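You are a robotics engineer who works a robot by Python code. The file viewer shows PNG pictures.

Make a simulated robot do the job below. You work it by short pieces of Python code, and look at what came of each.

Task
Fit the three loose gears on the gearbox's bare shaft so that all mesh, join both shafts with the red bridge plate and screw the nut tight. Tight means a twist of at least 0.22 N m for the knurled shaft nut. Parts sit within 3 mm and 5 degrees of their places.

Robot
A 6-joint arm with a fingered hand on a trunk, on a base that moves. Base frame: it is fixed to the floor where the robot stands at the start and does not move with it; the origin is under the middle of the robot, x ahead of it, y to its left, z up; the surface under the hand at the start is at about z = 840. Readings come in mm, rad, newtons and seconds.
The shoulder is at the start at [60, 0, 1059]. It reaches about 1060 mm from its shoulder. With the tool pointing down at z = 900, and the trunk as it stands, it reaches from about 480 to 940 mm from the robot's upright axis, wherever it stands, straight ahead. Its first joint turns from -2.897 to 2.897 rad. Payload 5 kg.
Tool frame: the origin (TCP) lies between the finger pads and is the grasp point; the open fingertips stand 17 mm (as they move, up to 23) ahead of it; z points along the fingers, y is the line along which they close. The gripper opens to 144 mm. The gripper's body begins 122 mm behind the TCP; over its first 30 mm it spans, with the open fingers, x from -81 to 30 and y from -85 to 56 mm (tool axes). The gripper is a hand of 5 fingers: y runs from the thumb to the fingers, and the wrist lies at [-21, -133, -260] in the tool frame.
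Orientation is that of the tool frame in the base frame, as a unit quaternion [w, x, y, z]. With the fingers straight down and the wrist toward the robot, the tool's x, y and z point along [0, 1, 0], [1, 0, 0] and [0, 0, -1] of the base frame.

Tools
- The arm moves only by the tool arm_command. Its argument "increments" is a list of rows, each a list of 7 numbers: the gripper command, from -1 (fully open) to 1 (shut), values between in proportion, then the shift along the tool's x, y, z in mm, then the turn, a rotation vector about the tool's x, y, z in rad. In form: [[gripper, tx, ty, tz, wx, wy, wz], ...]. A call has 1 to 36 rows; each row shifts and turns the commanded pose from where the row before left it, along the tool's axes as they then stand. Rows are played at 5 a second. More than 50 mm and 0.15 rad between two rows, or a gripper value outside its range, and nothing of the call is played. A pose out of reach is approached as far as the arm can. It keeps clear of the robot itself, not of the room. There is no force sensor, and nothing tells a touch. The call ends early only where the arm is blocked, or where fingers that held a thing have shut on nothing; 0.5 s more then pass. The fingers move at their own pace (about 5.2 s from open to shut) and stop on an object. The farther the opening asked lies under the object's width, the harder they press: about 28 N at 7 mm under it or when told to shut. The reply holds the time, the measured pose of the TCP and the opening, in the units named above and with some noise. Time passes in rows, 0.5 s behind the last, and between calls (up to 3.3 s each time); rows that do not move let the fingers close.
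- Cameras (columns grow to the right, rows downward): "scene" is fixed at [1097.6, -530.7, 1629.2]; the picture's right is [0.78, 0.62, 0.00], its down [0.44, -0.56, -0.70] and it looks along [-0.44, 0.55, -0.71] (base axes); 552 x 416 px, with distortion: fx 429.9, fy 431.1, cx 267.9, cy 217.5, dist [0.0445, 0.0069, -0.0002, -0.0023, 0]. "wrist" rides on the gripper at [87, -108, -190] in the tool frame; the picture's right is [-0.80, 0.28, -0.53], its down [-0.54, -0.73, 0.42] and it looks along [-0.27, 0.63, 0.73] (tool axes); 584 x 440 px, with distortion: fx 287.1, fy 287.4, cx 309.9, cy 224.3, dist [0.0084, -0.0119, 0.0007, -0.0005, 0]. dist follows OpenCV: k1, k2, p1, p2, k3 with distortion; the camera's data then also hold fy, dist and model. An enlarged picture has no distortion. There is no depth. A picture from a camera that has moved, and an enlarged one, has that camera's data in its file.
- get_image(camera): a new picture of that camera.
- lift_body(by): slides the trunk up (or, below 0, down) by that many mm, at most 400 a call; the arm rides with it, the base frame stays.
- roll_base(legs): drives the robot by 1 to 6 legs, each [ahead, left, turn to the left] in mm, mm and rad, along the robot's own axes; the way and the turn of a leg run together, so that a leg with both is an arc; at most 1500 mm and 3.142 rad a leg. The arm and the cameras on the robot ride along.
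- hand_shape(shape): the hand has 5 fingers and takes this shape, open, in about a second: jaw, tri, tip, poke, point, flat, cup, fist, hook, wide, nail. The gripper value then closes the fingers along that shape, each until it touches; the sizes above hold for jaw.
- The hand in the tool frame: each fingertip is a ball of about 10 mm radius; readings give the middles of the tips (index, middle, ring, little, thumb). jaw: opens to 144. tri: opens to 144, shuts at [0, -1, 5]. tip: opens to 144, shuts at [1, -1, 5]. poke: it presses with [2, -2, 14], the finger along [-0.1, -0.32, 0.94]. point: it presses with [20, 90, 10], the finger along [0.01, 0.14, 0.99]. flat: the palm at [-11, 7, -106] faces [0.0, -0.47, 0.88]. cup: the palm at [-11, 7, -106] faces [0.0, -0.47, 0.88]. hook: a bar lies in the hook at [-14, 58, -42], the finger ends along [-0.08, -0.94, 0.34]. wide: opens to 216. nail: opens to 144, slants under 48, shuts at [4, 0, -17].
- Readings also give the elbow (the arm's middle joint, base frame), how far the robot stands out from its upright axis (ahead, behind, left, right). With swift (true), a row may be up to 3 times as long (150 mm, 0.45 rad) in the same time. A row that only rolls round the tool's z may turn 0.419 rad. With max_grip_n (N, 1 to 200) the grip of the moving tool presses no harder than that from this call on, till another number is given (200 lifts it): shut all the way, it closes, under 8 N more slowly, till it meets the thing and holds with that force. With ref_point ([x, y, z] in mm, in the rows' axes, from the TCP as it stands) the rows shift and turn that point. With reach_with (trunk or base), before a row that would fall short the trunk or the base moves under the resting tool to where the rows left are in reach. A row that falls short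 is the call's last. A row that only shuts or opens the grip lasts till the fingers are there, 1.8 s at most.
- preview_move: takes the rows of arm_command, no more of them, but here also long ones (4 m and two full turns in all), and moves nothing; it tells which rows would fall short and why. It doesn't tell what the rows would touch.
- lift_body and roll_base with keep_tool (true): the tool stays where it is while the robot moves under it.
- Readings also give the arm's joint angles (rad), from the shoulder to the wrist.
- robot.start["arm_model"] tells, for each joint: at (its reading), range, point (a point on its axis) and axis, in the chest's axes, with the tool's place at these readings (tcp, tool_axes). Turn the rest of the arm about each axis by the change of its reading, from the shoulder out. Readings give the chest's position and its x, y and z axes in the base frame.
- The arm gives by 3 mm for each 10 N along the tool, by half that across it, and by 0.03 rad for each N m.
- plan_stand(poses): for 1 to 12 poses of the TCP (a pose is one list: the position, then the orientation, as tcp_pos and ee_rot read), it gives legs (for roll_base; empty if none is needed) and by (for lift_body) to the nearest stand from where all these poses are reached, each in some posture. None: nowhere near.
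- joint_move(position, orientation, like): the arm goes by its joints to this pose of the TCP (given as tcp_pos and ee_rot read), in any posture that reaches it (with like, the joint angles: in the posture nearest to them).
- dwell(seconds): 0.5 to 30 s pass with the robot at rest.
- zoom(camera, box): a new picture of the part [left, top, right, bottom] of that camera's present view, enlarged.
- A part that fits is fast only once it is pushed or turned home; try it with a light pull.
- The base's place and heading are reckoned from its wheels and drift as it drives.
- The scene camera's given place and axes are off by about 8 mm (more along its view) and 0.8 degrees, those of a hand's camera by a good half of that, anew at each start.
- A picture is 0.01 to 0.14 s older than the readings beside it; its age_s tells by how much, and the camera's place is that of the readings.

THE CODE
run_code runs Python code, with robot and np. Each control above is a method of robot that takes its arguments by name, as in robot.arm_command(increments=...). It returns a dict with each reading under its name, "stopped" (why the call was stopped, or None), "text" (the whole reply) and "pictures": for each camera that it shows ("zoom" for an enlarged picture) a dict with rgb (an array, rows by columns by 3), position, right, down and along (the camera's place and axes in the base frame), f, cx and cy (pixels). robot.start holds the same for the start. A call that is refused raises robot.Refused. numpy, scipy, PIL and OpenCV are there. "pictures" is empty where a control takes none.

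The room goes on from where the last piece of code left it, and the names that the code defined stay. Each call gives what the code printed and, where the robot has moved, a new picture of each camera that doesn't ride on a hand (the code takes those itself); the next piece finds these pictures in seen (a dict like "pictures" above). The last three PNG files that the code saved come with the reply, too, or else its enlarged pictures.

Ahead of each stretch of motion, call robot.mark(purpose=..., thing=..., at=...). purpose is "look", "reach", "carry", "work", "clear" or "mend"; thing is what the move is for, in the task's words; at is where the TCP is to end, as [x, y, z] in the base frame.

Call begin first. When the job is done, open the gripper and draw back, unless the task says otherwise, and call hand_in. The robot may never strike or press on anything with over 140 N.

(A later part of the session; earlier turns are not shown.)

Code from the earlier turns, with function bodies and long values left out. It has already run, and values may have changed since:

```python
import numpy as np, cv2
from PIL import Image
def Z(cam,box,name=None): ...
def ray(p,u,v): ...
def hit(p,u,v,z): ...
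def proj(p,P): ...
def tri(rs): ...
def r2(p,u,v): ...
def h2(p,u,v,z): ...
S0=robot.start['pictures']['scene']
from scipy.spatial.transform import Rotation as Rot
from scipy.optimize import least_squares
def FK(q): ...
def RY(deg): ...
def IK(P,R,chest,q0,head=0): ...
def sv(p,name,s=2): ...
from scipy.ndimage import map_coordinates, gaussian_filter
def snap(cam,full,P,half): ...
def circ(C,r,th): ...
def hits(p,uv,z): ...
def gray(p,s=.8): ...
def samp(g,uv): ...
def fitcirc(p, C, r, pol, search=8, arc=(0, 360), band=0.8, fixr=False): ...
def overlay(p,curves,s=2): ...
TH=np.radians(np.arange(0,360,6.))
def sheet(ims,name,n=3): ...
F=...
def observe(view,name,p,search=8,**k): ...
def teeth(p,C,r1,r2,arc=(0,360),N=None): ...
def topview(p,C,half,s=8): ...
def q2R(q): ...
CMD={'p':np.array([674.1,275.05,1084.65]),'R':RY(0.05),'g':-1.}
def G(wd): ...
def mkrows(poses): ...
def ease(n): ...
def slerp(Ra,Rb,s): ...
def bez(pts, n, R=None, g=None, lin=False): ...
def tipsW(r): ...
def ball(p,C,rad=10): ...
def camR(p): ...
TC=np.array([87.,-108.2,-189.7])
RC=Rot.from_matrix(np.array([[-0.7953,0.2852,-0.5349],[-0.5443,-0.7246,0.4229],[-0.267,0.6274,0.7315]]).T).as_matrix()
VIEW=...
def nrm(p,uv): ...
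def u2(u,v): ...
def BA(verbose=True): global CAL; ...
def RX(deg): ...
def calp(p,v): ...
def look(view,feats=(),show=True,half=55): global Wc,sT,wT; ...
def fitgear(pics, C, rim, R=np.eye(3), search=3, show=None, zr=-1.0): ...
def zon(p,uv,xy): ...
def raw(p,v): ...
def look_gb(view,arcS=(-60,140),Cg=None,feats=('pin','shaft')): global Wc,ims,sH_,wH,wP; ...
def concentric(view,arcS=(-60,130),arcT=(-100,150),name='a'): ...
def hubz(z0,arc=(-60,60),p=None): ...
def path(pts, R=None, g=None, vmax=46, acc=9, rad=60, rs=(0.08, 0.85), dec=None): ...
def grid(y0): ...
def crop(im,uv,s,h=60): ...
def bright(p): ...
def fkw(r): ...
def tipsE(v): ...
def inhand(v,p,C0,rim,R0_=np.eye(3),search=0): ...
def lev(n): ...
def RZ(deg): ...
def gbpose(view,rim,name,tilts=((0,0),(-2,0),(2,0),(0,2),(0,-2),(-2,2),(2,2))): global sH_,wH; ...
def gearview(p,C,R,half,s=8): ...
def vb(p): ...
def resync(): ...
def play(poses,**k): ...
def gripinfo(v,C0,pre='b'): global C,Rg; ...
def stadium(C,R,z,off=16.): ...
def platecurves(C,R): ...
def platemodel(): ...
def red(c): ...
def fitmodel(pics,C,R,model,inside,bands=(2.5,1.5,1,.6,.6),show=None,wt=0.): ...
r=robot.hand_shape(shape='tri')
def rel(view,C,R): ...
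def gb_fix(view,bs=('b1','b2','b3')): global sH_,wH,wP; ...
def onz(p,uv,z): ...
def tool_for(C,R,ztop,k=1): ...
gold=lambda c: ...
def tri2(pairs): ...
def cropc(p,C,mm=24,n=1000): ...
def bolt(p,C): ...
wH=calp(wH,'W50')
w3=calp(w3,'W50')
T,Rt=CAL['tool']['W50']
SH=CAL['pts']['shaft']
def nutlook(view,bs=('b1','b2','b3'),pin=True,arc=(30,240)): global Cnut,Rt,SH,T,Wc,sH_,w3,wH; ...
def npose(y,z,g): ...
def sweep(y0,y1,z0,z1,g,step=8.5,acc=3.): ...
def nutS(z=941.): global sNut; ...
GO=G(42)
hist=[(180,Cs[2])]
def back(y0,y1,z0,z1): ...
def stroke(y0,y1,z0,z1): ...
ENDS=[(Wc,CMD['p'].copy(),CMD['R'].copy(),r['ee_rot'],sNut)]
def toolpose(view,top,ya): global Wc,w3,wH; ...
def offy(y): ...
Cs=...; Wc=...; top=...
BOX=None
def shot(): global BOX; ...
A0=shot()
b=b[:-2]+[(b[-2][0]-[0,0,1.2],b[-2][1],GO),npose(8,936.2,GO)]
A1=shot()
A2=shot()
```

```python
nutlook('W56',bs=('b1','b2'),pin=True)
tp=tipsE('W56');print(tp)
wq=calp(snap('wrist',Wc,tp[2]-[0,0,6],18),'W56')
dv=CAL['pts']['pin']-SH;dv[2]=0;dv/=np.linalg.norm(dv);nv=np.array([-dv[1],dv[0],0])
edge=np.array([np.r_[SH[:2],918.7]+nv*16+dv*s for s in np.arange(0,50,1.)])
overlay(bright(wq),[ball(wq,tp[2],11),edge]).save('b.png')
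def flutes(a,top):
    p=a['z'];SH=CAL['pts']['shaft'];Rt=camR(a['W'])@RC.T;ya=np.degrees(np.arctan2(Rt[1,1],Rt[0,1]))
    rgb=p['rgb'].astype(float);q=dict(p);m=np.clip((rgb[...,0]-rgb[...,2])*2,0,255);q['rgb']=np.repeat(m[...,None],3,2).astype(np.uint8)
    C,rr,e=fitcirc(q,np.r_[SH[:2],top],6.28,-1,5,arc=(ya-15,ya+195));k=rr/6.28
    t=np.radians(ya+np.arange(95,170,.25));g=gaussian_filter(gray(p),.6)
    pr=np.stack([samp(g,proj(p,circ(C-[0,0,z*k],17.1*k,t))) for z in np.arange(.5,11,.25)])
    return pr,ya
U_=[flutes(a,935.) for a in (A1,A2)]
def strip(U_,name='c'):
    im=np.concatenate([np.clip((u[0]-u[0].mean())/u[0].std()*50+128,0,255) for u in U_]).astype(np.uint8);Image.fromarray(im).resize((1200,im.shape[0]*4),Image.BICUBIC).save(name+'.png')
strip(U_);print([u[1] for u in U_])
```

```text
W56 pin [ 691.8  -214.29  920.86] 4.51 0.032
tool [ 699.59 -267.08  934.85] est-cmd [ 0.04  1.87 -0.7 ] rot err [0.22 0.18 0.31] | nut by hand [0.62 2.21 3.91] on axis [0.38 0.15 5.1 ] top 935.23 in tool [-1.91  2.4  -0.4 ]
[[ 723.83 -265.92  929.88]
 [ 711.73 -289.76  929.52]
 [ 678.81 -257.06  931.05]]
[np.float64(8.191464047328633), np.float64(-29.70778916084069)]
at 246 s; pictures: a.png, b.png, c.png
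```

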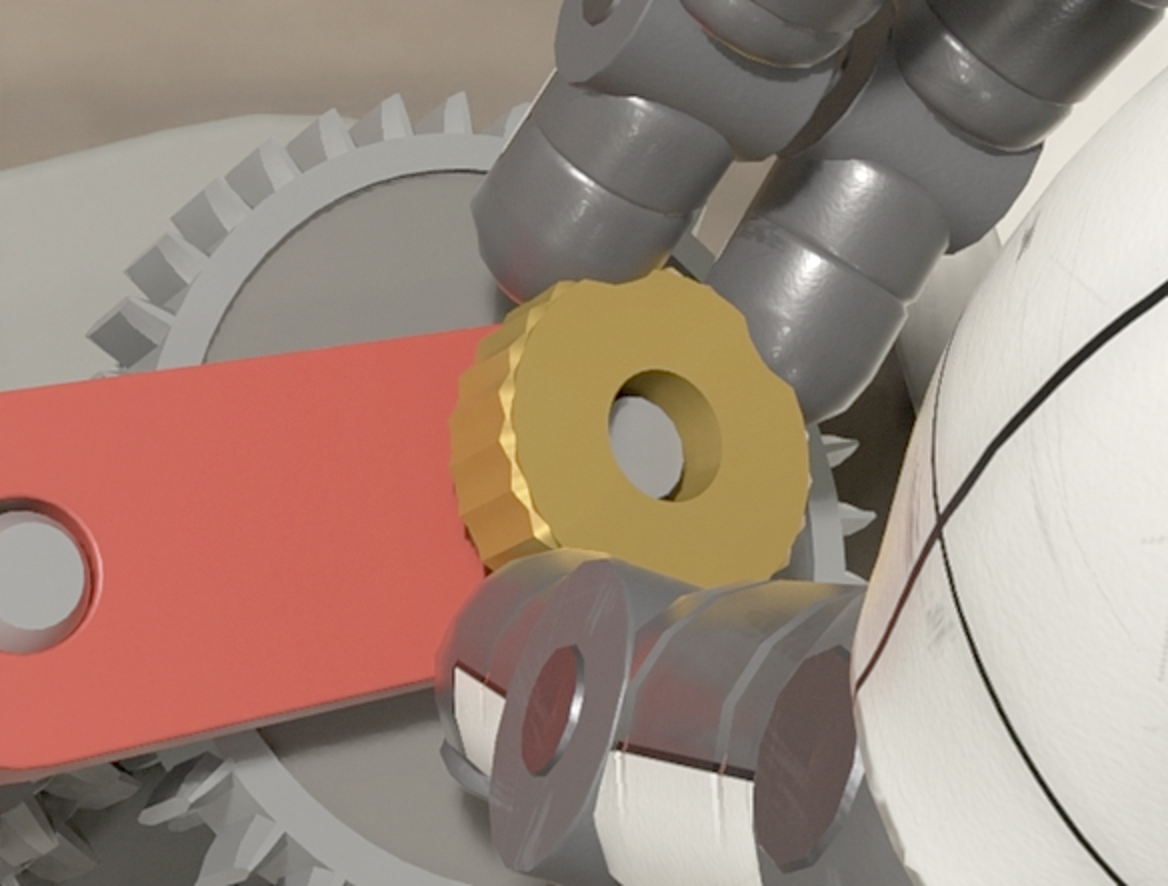

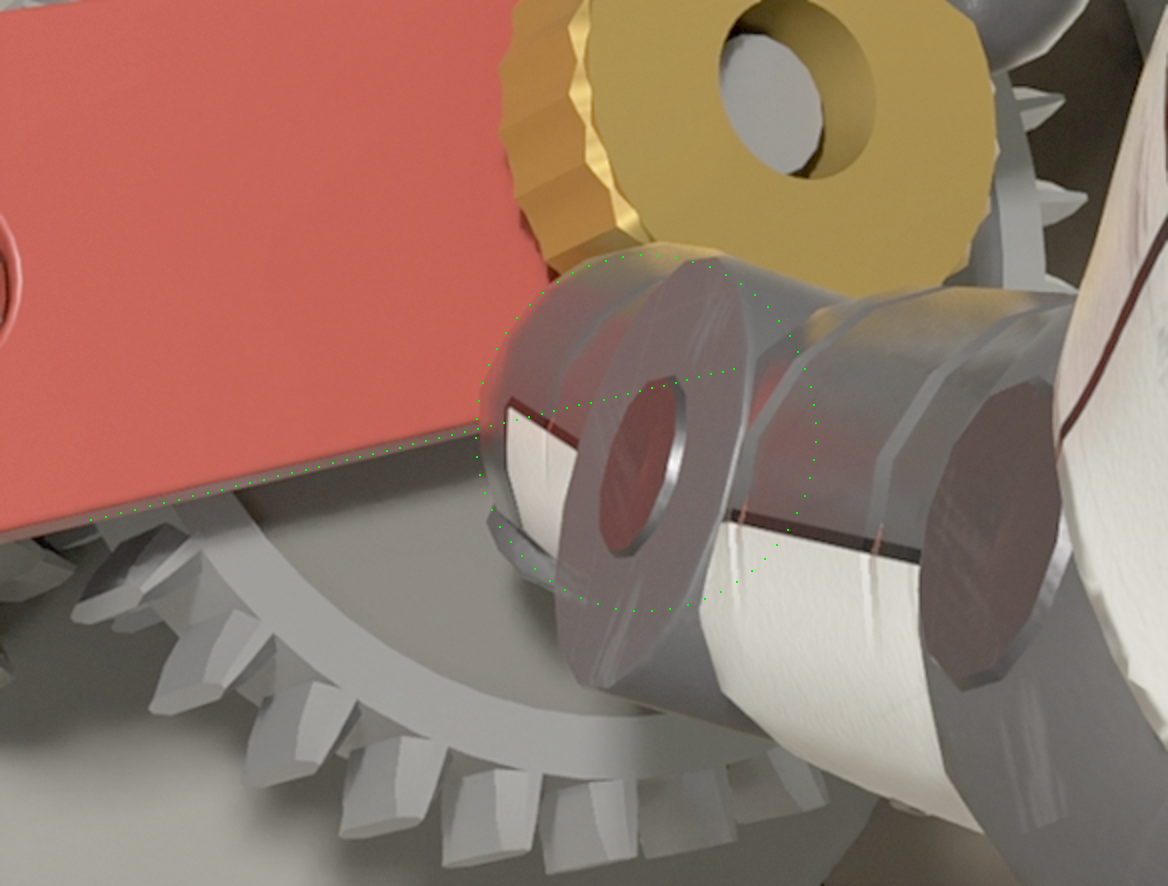

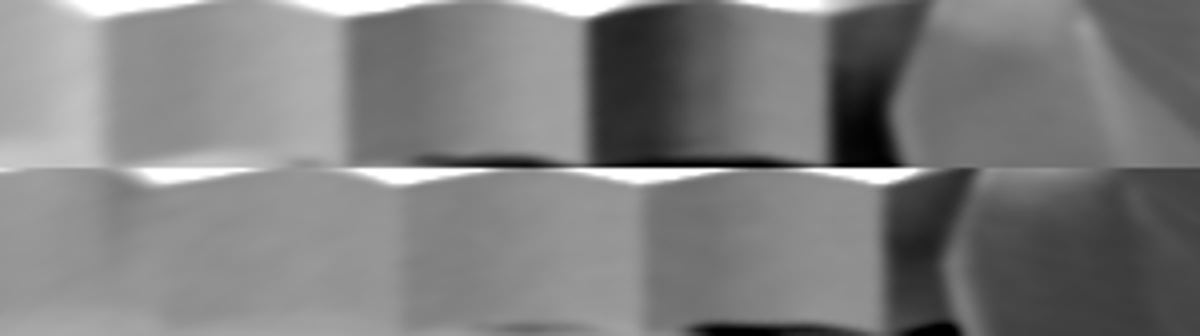

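```python
old=dict(CMD);print(old['p'])
resync()
print(CMD['p']-old['p'],np.degrees(Rot.from_matrix(CMD['R']@old['R'].T).as_rotvec()))
print(T-CMD['p'],np.degrees(Rot.from_matrix(Rt@CMD['R'].T).as_rotvec()))
```

```text
[ 699.55 -268.95  935.55]
cmd [ 699.53 -267.43  935.59] [-0.3  -0.15 -0.17] 0.4284495301535824 25
[-0.03  1.52  0.04] [-0.01  0.02  0.34]
[ 0.07  0.35 -0.74] [ 0.23  0.16 -0.03]
at 246 s; pictures: scene
```

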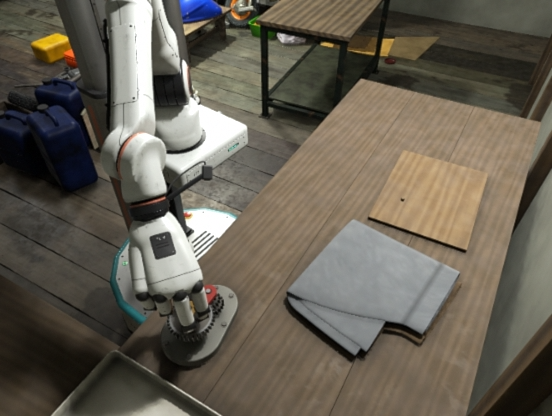

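```python
import cv2
def offy(y): return np.array([-.2,0.,-.5])
def motion(a,b,mask=None,show=False):
    pa,pb=a['W'],b['W'];ga,gb=[cv2.cvtColor(p['rgb'],cv2.COLOR_RGB2GRAY).astype(np.float32) for p in (pa,pb)]
    m=np.full(ga.shape,255,np.uint8);cv2.fillPoly(m,[np.array([[584,170],[470,120],[385,125],[320,165],[270,230],[262,330],[290,365],[380,375],[440,345],[490,345],[540,440],[584,440]])],0)
    nz=lambda g:np.clip(128+150*(np.log(cv2.GaussianBlur(g,(0,0),.8)+15)-np.log(cv2.GaussianBlur(g,(0,0),5)+15)),0,255).astype(np.uint8)
    ga,gb=nz(ga),nz(gb)
    f=cv2.goodFeaturesToTrack(ga,400,.01,7,mask=m,blockSize=7);f2,st,er=cv2.calcOpticalFlowPyrLK(ga,gb,f,None,winSize=(15,15),maxLevel=2,criteria=(3,50,.001))
    f,f2=f[st[:,0]==1,0],f2[st[:,0]==1,0];K=np.array([[287.1,0,309.9],[0,287.4,224.3],[0,0,1]]);D=np.array([0.0084,-0.0119,0.0007,-0.0005,0])
    n1,n2=[cv2.undistortPoints(x[:,None].astype(float),K,D)[:,0] for x in (f,f2)]
    Rc=camR(pa);o=np.array(pa['position']);d=np.c_[n1,np.ones(len(n1))]@Rc.T
    hit=lambda z:o+d*np.clip((z-o[2])/np.minimum(d[:,2],-1e-3),0,3000)[:,None]
    X=hit(845.);g=np.linalg.norm(hit(890.)[:,:2]-[696,-241],axis=1)<75;X[g]=hit(890.)[g]
    fl=X[:,0]<590;X[fl]=hit(200.)[fl];wl=X[:,0]>1180;X[wl]=(o+d*((1180-o[0])/d[:,0])[:,None])[wl]
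    c0=a['p']
    def res(x):
        dR=Rot.from_rotvec(np.radians(x[3:])).as_matrix();c=(X-(c0+x[:3]+dR@(o-c0)))@(dR@Rc);return ((c[:,:2]/c[:,2:]-n2)*287).ravel()
    s=least_squares(res,np.zeros(6),loss='soft_l1',f_scale=.05);s=least_squares(res,s.x,loss='cauchy',f_scale=.06);sd=np.sqrt(np.diag(np.linalg.inv(s.jac.T@s.jac)))*np.median(abs(s.fun))*1.5
    print('shift',s.x[:3],'turn deg',s.x[3:].round(3).tolist(),'+-',sd[3:].round(3).tolist(),'n',len(f),'res',np.median(abs(s.fun)).round(3),'=> twist N m',round(-np.radians(s.x[5])/.03,3));return s.x
robot.mark(purpose='work',thing='knurled shaft nut',at=[float(x) for x in npose(-35,935,1)[0]])
A2=shot()
play([(CMD['p'],CMD['R'],GO)]);A3=shot();motion(A2,A3)
play(sweep(-29.7,10,935.1,935.,GO,step=14,acc=5))
play([(CMD['p'],CMD['R'],1.)]*2);A4=shot()
play(sweep(10,-34,935.,934.8,1.,step=7,acc=3));A5=shot()
sheet([Image.fromarray(bright(a['z'])['rgb']) for a in (A3,A4,A5)],'a',3)
U_=[flutes(a,935.) for a in (A2,A3,A4,A5)];strip(U_);print([u[1] for u in U_]);sv(A5['W'],'b',2)
```

```text
stopped None t 248.2 tcp [698.8, -268.1, 936.6] err [-0.73 -0.67  1.01] rot err deg [ 0.15  0.19 -0.08] w 42.2
 tips [[12.1, 30.9, 6.0], [-12.9, 30.6, 5.9], [0.3, -33.1, 3.8]] q [0.796, 0.323, 0.0, 1.812, 0.295, 0.48, -0.73] chest [151.3, 148.4, 1058.7]
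shift [-0.66 -0.8   0.5 ] turn deg [-0.099, -0.024, -0.188] +- [0.013, 0.012, 0.007] n 134 res 0.073 => twist N m 0.109
stopped None t 249.7 tcp [700.5, -271.3, 935.7] err [ 1.43 -1.13  0.2 ] rot err deg [ 0.09 -0.07  0.14] w 42.2
 tips [[12.1, 30.9, 6.0], [-12.9, 30.6, 5.9], [0.3, -33.1, 3.8]] q [0.911, 0.504, 0.0, 1.543, 0.457, 1.063, -1.787] chest [151.4, 148.1, 1058.7]
stopped None t 251.4 tcp [698.4, -270.4, 935.1] err [-0.67 -0.23 -0.4 ] rot err deg [0.32 0.03 0.14] w 23.0
 tips [[12.6, 22.3, 5.5], [-13.1, 19.4, 5.3], [-0.5, -23.0, 3.9]] q [0.913, 0.506, 0.0, 1.543, 0.459, 1.065, -1.787] chest [151.4, 148.2, 1058.7]
stopped None t 253.7 tcp [698.0, -270.0, 934.7] err [-1.32 -1.01 -0.6 ] rot err deg [ 0.01 -0.26  0.36] w 20.6
 tips [[12.6, 20.0, 5.4], [-12.5, 18.2, 5.2], [-4.8, -23.1, 2.5]] q [0.785, 0.314, 0.0, 1.824, 0.213, 0.44, -0.569] chest [151.2, 148.1, 1058.7]
[np.float64(-29.70778916084069), np.float64(-29.786484790754542), np.float64(9.99282146179982), np.float64(-33.75868941816624)]
at 254 s; pictures: scene, a.png, c.png, b.png
```

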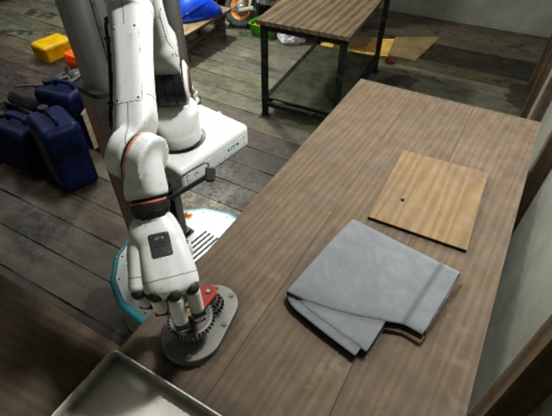

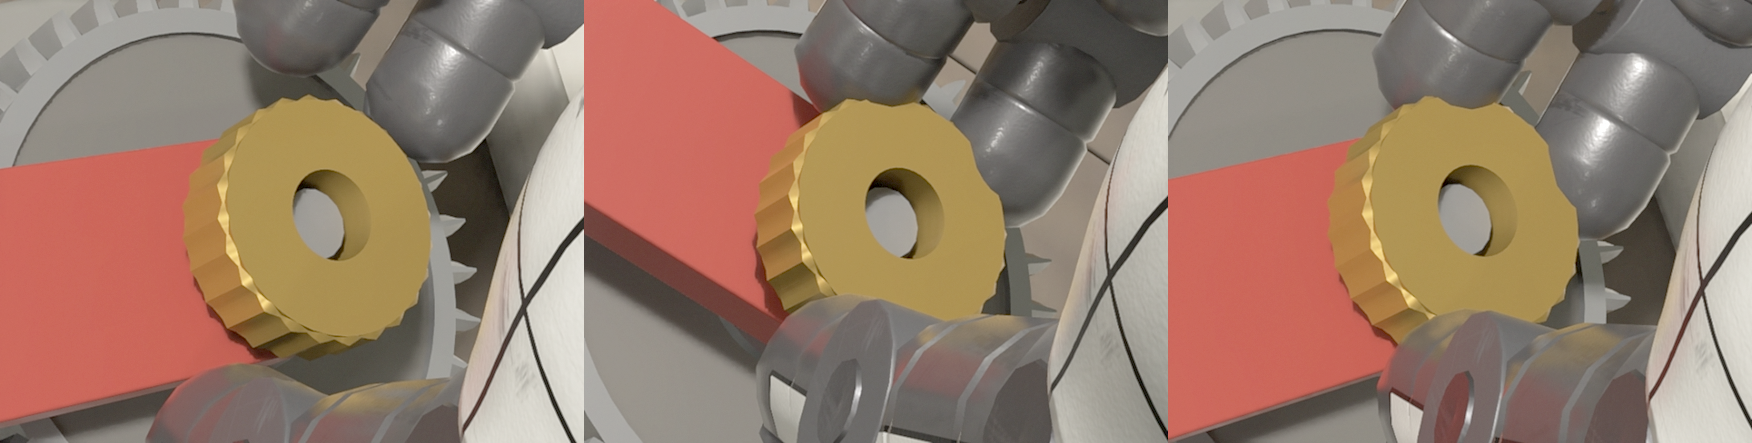

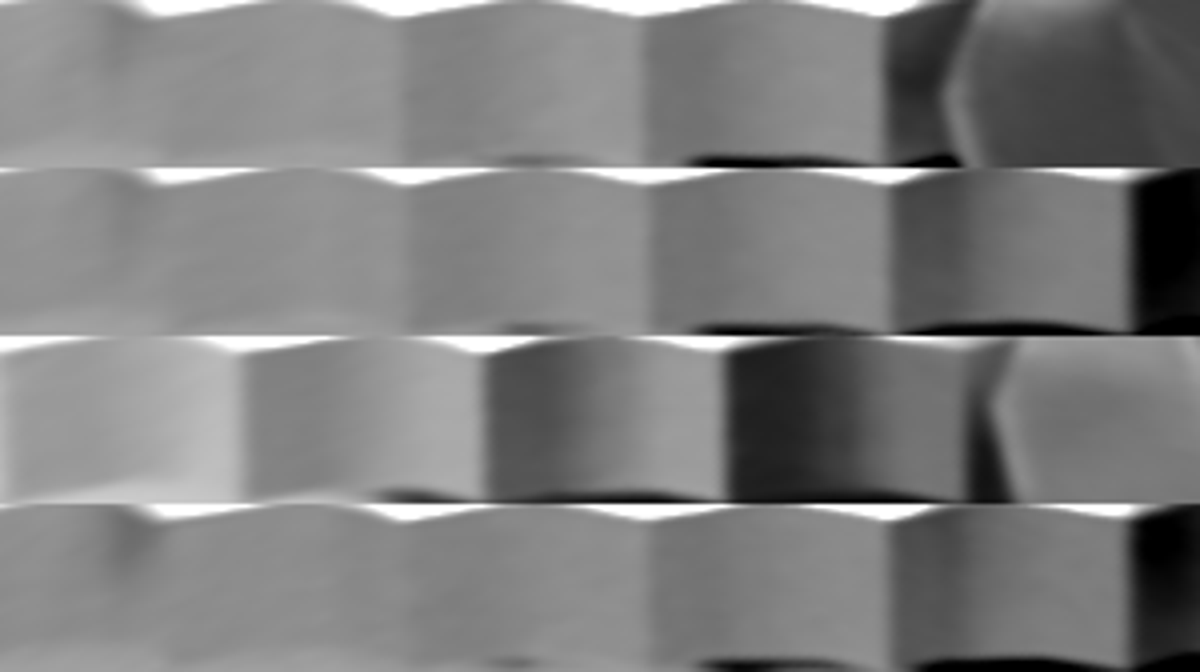

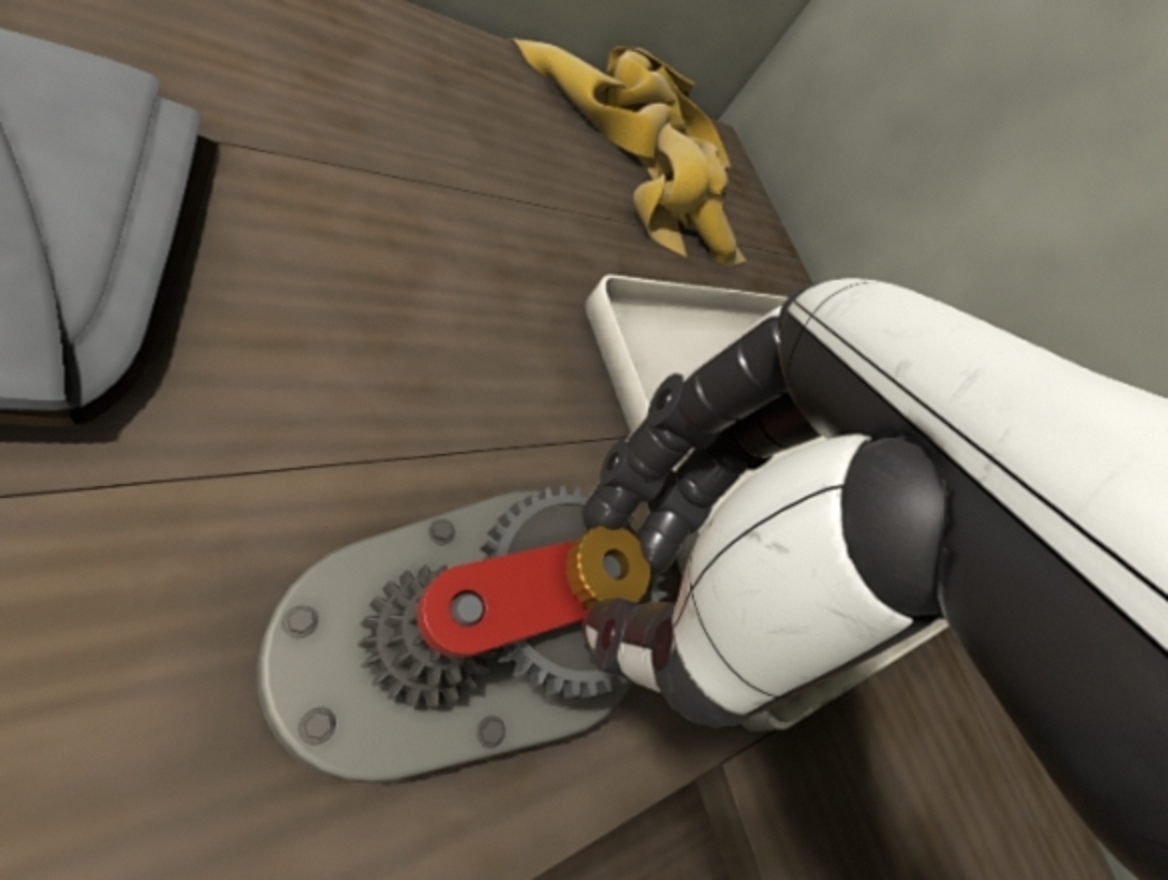

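```python
Kw=np.array([[287.1,0,309.9],[0,287.4,224.3],[0,0,1]]);Dw=np.array([0.0084,-0.0119,0.0007,-0.0005,0])
def motion2(a,b):
    pa,pb=a['W'],b['W'];ga,gb=[cv2.cvtColor(p['rgb'],cv2.COLOR_RGB2GRAY).astype(np.float32) for p in (pa,pb)]
    m=np.full(ga.shape,255,np.uint8);cv2.fillPoly(m,[np.array([[584,160],[470,110],[385,115],[310,155],[255,225],[250,330],[280,375],[380,385],[440,355],[480,355],[530,440],[584,440]])],0)
    nz=lambda g:np.clip(128+150*(np.log(cv2.GaussianBlur(g,(0,0),.8)+15)-np.log(cv2.GaussianBlur(g,(0,0),5)+15)),0,255).astype(np.uint8)
    ga,gb=nz(ga),nz(gb);Rc=a['R']@CAL['Rm'];c0=a['p'];o=c0+a['R']@(TC+CAL['mt'])
    def world(f):
        n1=cv2.undistortPoints(f[:,None].astype(float),Kw,Dw)[:,0];d=np.c_[n1,np.ones(len(n1))]@Rc.T
        hit=lambda z:o+d*np.clip((z-o[2])/np.minimum(d[:,2],-1e-3),0,900)[:,None]
        X=hit(850.);w_=np.clip((95-np.linalg.norm(hit(880.)[:,:2]-[696,-241],axis=1))/50,0,1)[:,None];return X*(1-w_)+hit(895.)*w_
    def pr(X,x):
        dR=Rot.from_rotvec(np.radians(x[3:])).as_matrix();c=(X-(c0+x[:3]+dR@(o-c0)))@(dR@Rc);return cv2.projectPoints(c,np.zeros(3),np.zeros(3),Kw,Dw)[0][:,0]
    x0=np.r_[b['p']-a['p'],np.degrees(Rot.from_matrix(b['R']@a['R'].T).as_rotvec())]
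    uv=np.stack(np.meshgrid(np.arange(584.),np.arange(440.)),-1).reshape(-1,2);mp=pr(world(uv),x0).reshape(440,584,2).astype(np.float32)
    gw=cv2.remap(gb,mp[...,0],mp[...,1],cv2.INTER_CUBIC);m[(mp[...,0]<10)|(mp[...,0]>574)|(mp[...,1]<10)|(mp[...,1]>430)]=0
    f=cv2.goodFeaturesToTrack(ga,400,.01,7,mask=m,blockSize=7);f2,st,er=cv2.calcOpticalFlowPyrLK(ga,gw,f,None,winSize=(15,15),maxLevel=2,criteria=(3,50,.001))
    f,f2=f[st[:,0]==1,0],f2[st[:,0]==1,0];X=world(f);obs=pr(world(f2),x0)
    e=pr(o+(X-o)*1.04,x0)-pr(X,x0);L=np.linalg.norm(e,axis=1,keepdims=True)+1e-9;e=e/L;wt=.08/np.hypot(.08,L)
    def res(x):
        q=pr(X,x)-obs;al=(q*e).sum(1,keepdims=True);return np.r_[(q-al*e*(1-wt)).ravel(),(x[:3]-x0[:3])*.02]
    s=least_squares(res,x0,loss='soft_l1',f_scale=.05);s=least_squares(res,s.x,loss='cauchy',f_scale=.08);sd=np.sqrt(np.diag(np.linalg.inv(s.jac.T@s.jac)))*np.median(abs(s.fun))*1.5;x=s.x-x0
    print('beyond command: shift',x[:3],'turn deg',x[3:].round(3).tolist(),'+-',sd[3:].round(3).tolist(),'n',len(f),'res',np.median(abs(s.fun)).round(3),'=> twist N m',round(np.radians(x[5])/.03,3));return x
motion2(A3,A2);motion2(A3,A5);motion2(A1,A4)
A6=shot();motion2(A5,A6)
U_=[flutes(a,935.) for a in (A5,A6)];strip(U_)
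sv(bright(snap('wrist',A6['W'],[688,-262,925],30)),'a',2)
```

```text
beyond command: shift [ 0.64  0.82 -0.45] turn deg [0.106, 0.021, 0.188] +- [0.015, 0.014, 0.005] n 103 res 0.057 => twist N m 0.109
beyond command: shift [-0.76 -1.72  0.08] turn deg [-0.061, -0.401, 0.358] +- [0.032, 0.024, 0.015] n 103 res 0.073 => twist N m 0.208
beyond command: shift [ 0.95 -1.45  1.03] turn deg [0.302, -0.26, -0.281] +- [0.152, 0.06, 0.037] n 110 res 0.171 => twist N m -0.164
beyond command: shift [0.   0.   0.01] turn deg [-0.0, 0.002, -0.0] +- [0.002, 0.002, 0.001] n 108 res 0.01 => twist N m -0.0
at 254 s; pictures: c.png, a.png
```

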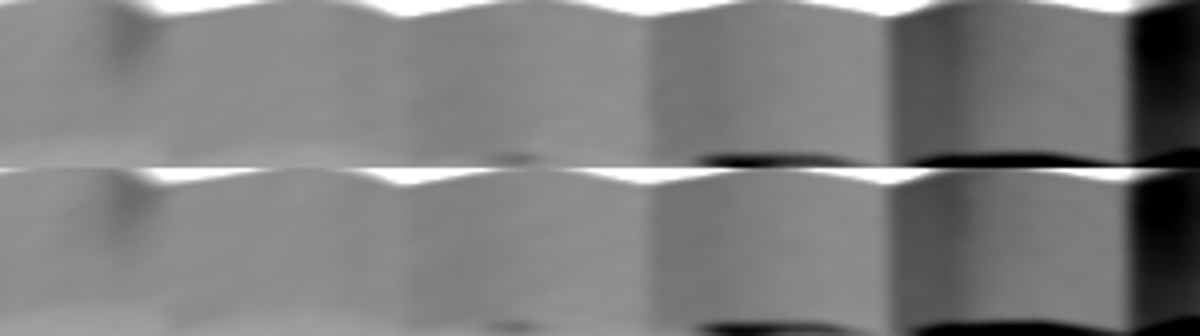

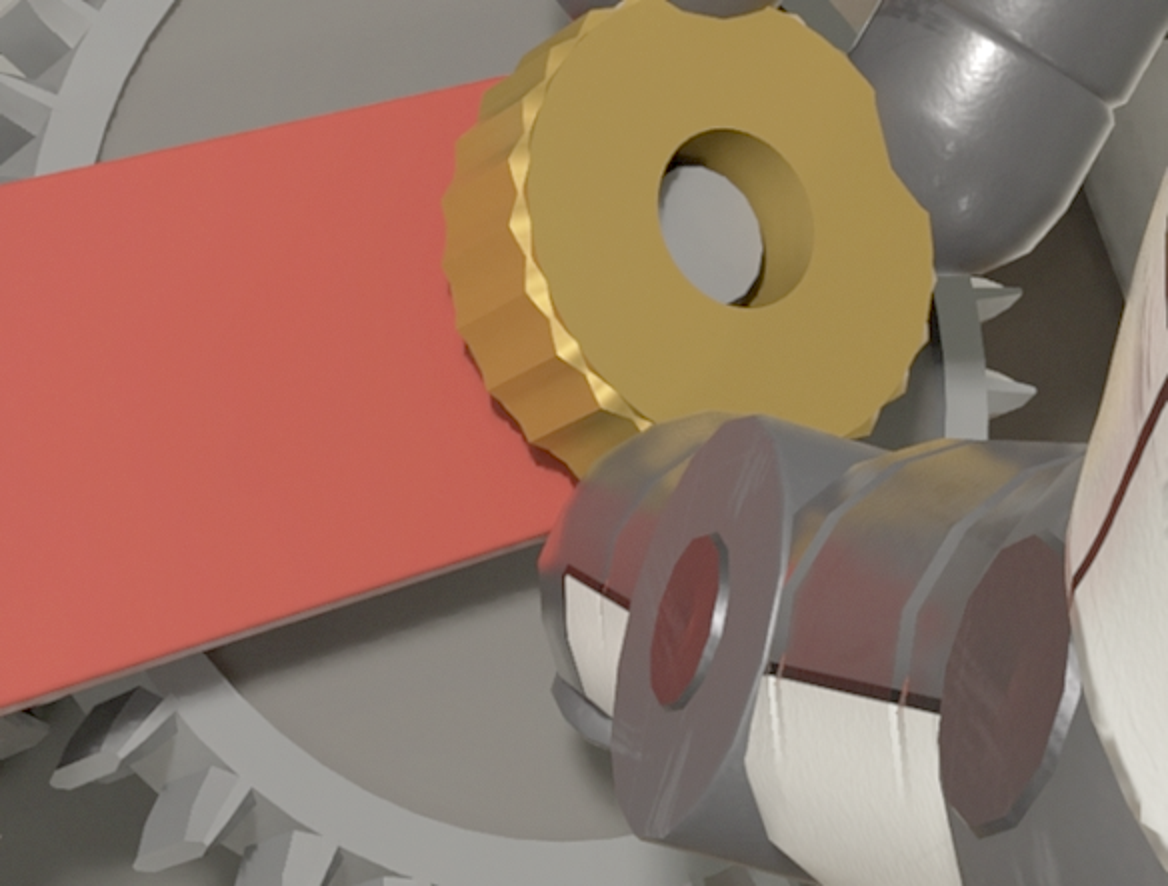

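```python
robot.mark(purpose='work',thing='knurled shaft nut',at=[float(x) for x in npose(-47,934.8,1)[0]])
play(sweep(-34,-47,934.8,934.8,1.,step=4,acc=2));A7=shot()
motion2(A6,A7);motion2(A3,A7)
U_=[flutes(a,935.) for a in (A6,A7)];strip(U_);print([u[1] for u in U_])
sv(bright(snap('wrist',A7['W'],[688,-262,925],30)),'a',2)
```

```text
stopped None t 255.4 tcp [697.4, -271.5, 935.5] err [-2.16 -2.78  0.2 ] rot err deg [-0.26  0.02  0.94] w 20.6
 tips [[13.3, 20.3, 4.9], [-12.5, 18.2, 5.2], [-4.8, -23.1, 2.5]] q [0.73, 0.3, 0.0, 1.845, -0.244, 0.408, 0.089] chest [150.7, 147.5, 1058.5]
beyond command: shift [-0.58 -0.12 -0.6 ] turn deg [-0.222, 0.211, 0.728] +- [0.148, 0.119, 0.058] n 104 res 0.169 => twist N m 0.424
beyond command: shift [-2.06 -1.78  0.55] turn deg [-0.229, -0.178, 1.266] +- [0.228, 0.192, 0.146] n 101 res 0.241 => twist N m 0.736
[np.float64(-33.75868941816624), np.float64(-46.089495448943836)]
at 255 s; pictures: scene, c.png, a.png
```

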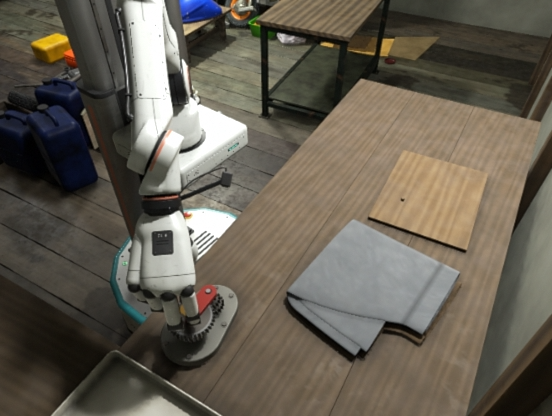

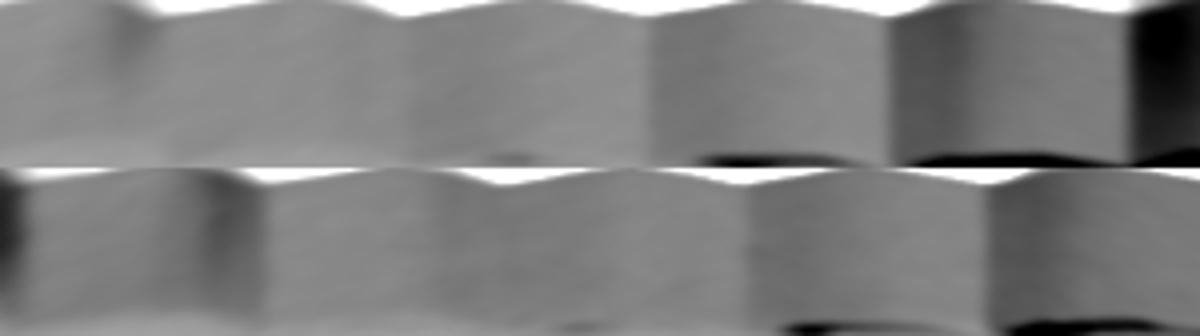

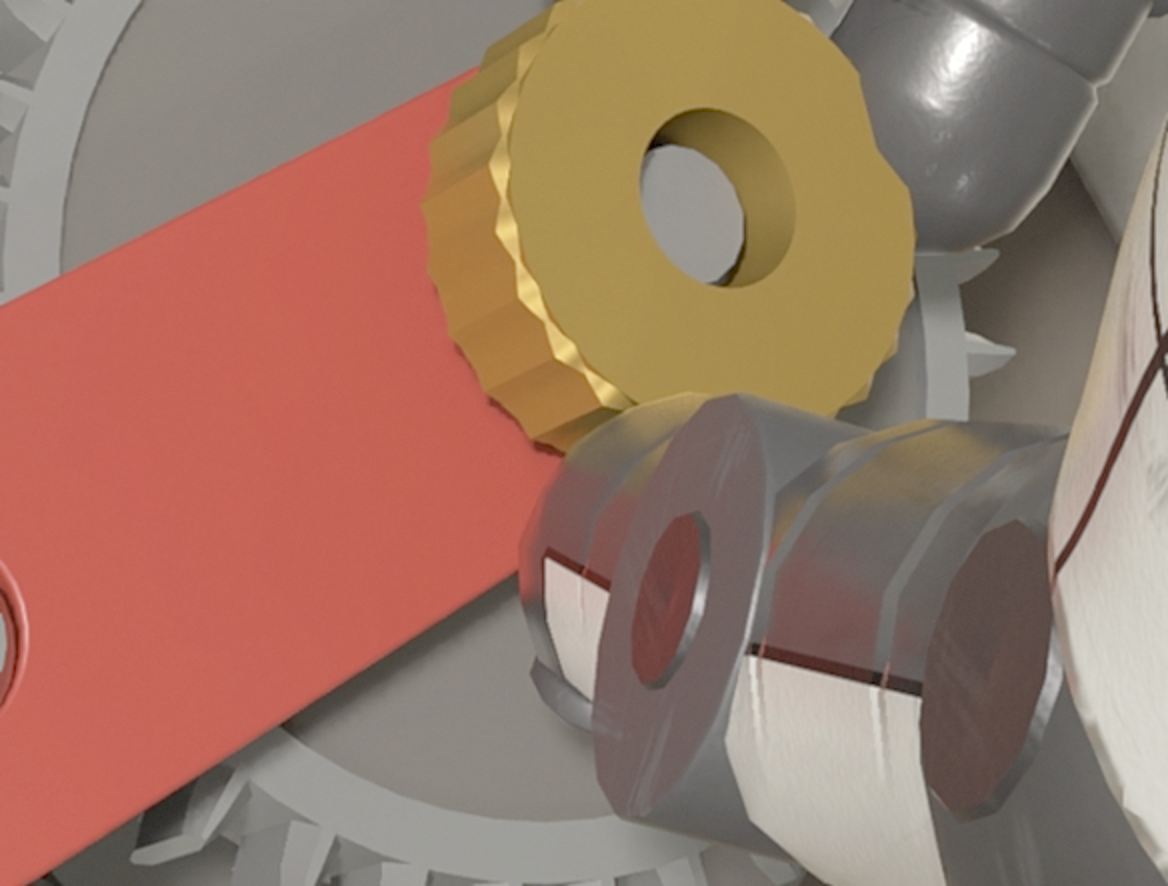

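```python
A7b=shot()
robot.mark(purpose='clear',thing='knurled shaft nut',at=[640.,-200.,1060.])
play([(CMD['p'],CMD['R'],G(60))]);A8=shot()
x=motion2(A8,A7b);print('force dir',np.degrees(np.arctan2(x[1],x[0])),'N',np.hypot(x[0],x[1])/.15)
U_=[flutes(a,935.) for a in (A7,A7b,A8)];strip(U_);print([u[1] for u in U_])
nutlook('W57',bs=('b1','b2','b4'),pin=True);strip(U_)
# where the thumb stood under load, against the plate's edge
Tl=T+x[:3];Rl=Rot.from_rotvec(np.radians(x[3:])).as_matrix()@Rt;tb=Tl+Rl@np.array(A7b['r']['fingertips'][4]);print('thumb',tb,'from plate centre line',(tb-SH)@nv,'along',(tb-SH)@dv)
```

```text
stopped None t 257.1 tcp [699.4, -269.7, 936.2] err [-0.16 -0.98  0.9 ] rot err deg [0.   0.   0.07] w 60.3
 tips [[12.2, 40.3, 5.6], [-12.0, 39.8, 5.9], [-1.5, -42.4, 3.3]] q [0.721, 0.298, 0.0, 1.843, -0.278, 0.417, 0.136] chest [151.1, 147.8, 1058.5]
beyond command: shift [-1.69 -2.2  -0.27] turn deg [-0.215, 0.023, 0.898] +- [0.046, 0.056, 0.015] n 103 res 0.132 => twist N m 0.523
force dir -127.52473185787957 N 18.471269760481622
[np.float64(-46.089495448943836), np.float64(-46.089495448943836), np.float64(-46.95758239958129)]
W57 pin [ 692.22 -215.64  920.86] 4.51 0.025
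tool [ 699.49 -268.98  935.34] est-cmd [-0.07 -0.26  0.04] rot err [0.15 0.06 0.01] | nut by hand [ 0.26 -0.05  4.38] on axis [0.58 0.05 5.04] top 935.2 in tool [0.3  1.74 0.13]
thumb [ 678.32 -257.87  932.58] from plate centre line 20.03675673298931 along 15.239678208422161
at 257 s; pictures: scene, a.png, c.png
```

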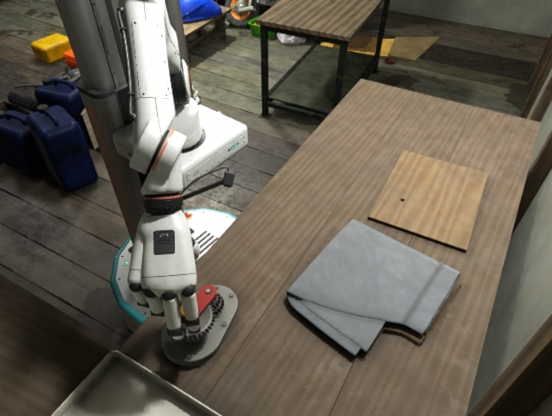

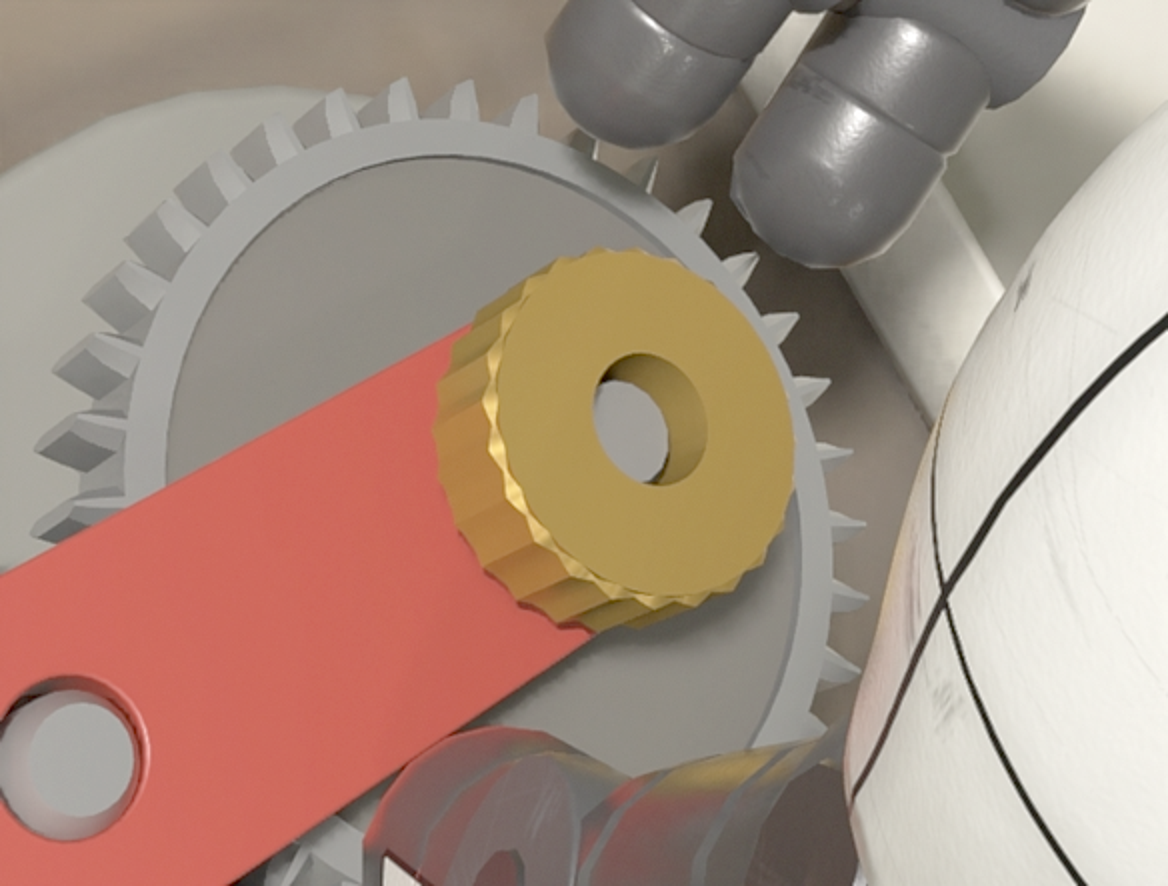

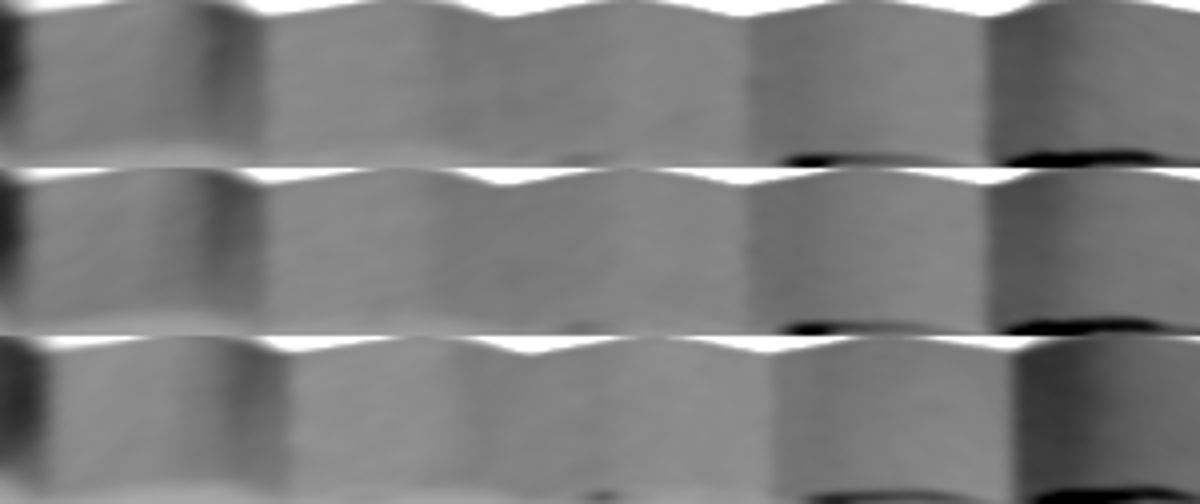

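```python
Pe=np.array([640.,-205.,1045.])
robot.mark(purpose='clear',thing='knurled shaft nut',at=Pe.tolist())
play(path([CMD['p']+[0,0,60],Pe],g=-1.,vmax=30,acc=7,rad=[(30,50)]))
SH=CAL['pts']['shaft']
sG=calp(snap('scene',S0,[696,-250,895],70),'S');sv(bright(sG),'a',2)
Cs=nutS(935)
Wc=robot.get_image(camera='wrist')['pictures']['wrist'];sv(Wc,'b',2)
Sf=robot.get_image(camera='scene')['pictures']['scene']
sheet([Image.fromarray(p['rgb']).resize((828,624),Image.BICUBIC) for p in (S0,Sf)],'c',2)
```

```text
stopped None t 259.7 tcp [638.7, -203.8, 1045.6] err [-1.3  1.2  0.6] rot err deg [0.   0.   0.07] w 136.6
 tips [[11.7, 77.4, 6.1], [-11.2, 82.0, 5.8], [-0.5, -84.2, 2.5]] q [0.698, -0.047, 0.0, 1.977, -0.309, 0.663, 0.044] chest [150.7, 148.2, 1059.2]
scene nut [ 700.4  -269.98  935.14] [0.08 0.12 4.98] 0.018
at 261 s; pictures: scene, a.png, b.png, c.png
```

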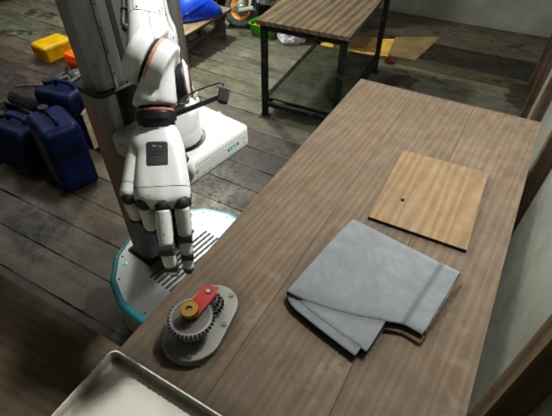

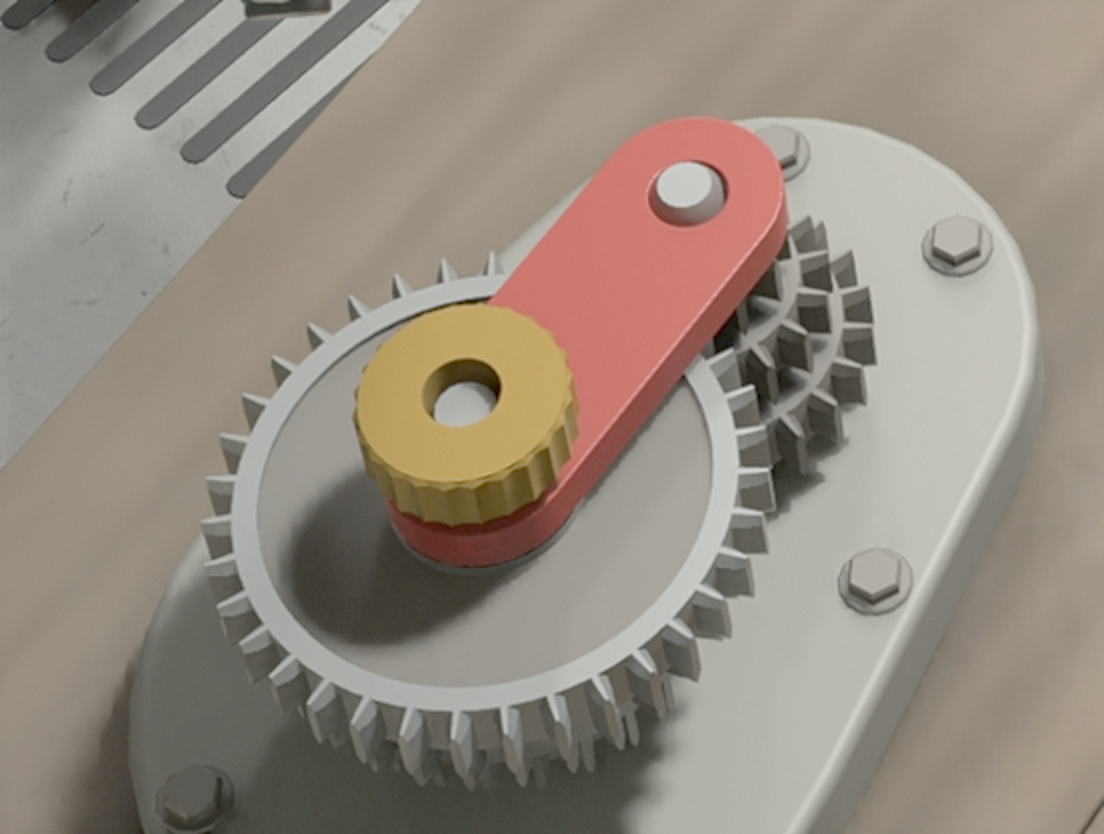

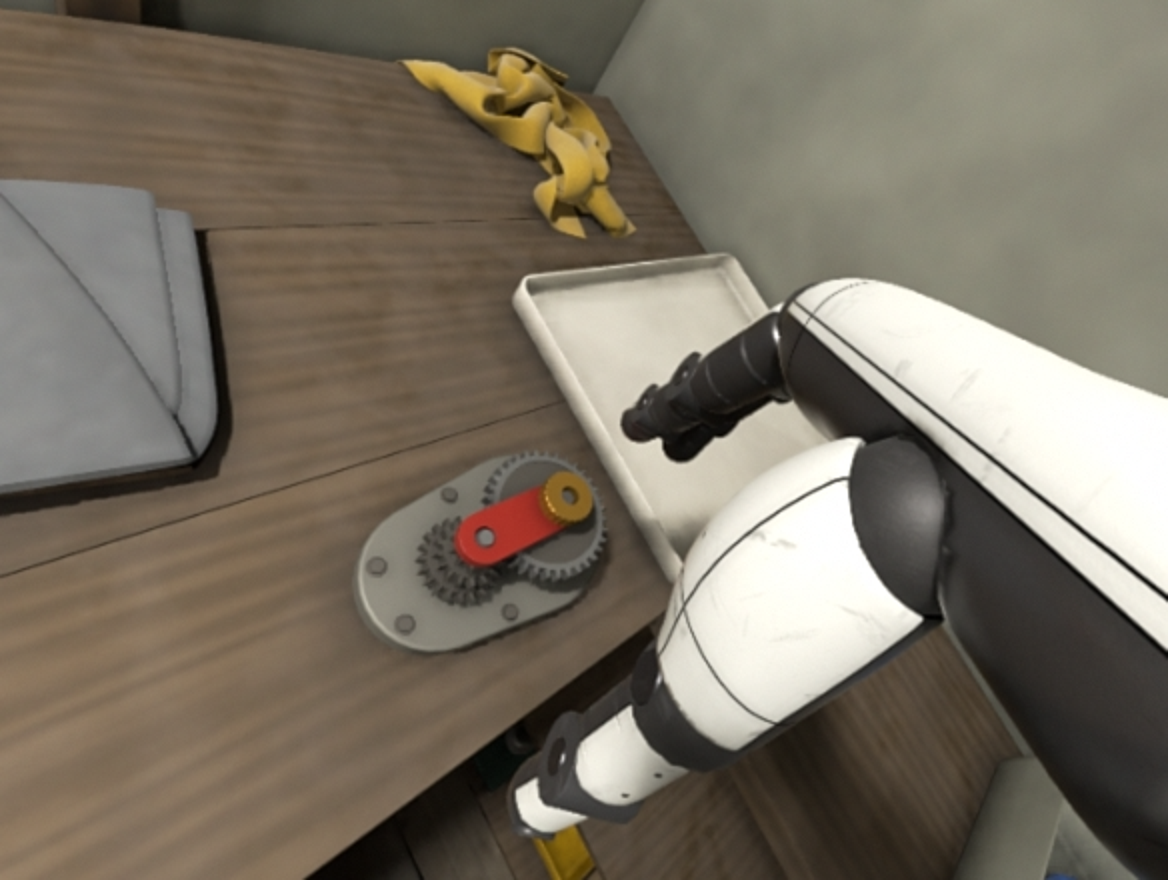

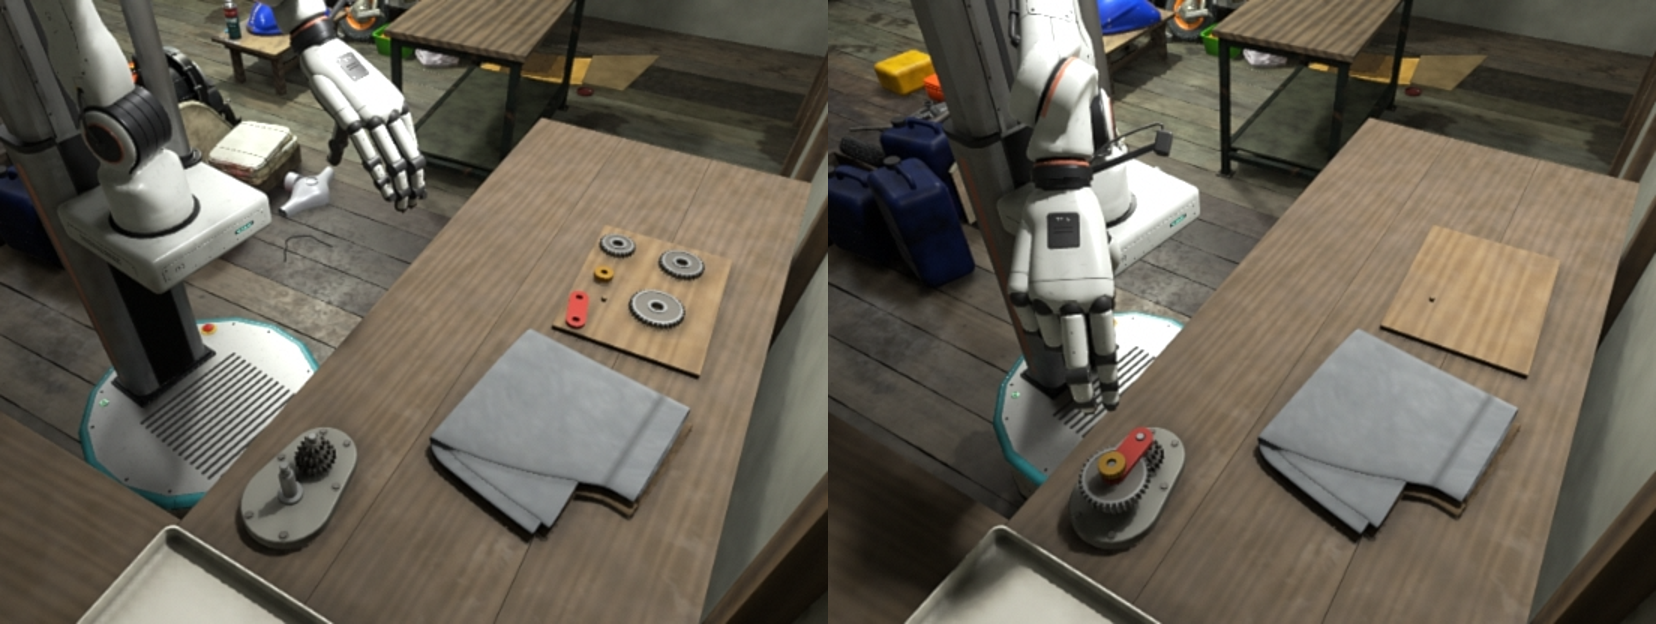

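Request:
hand_in()

```text
Handed in.
```

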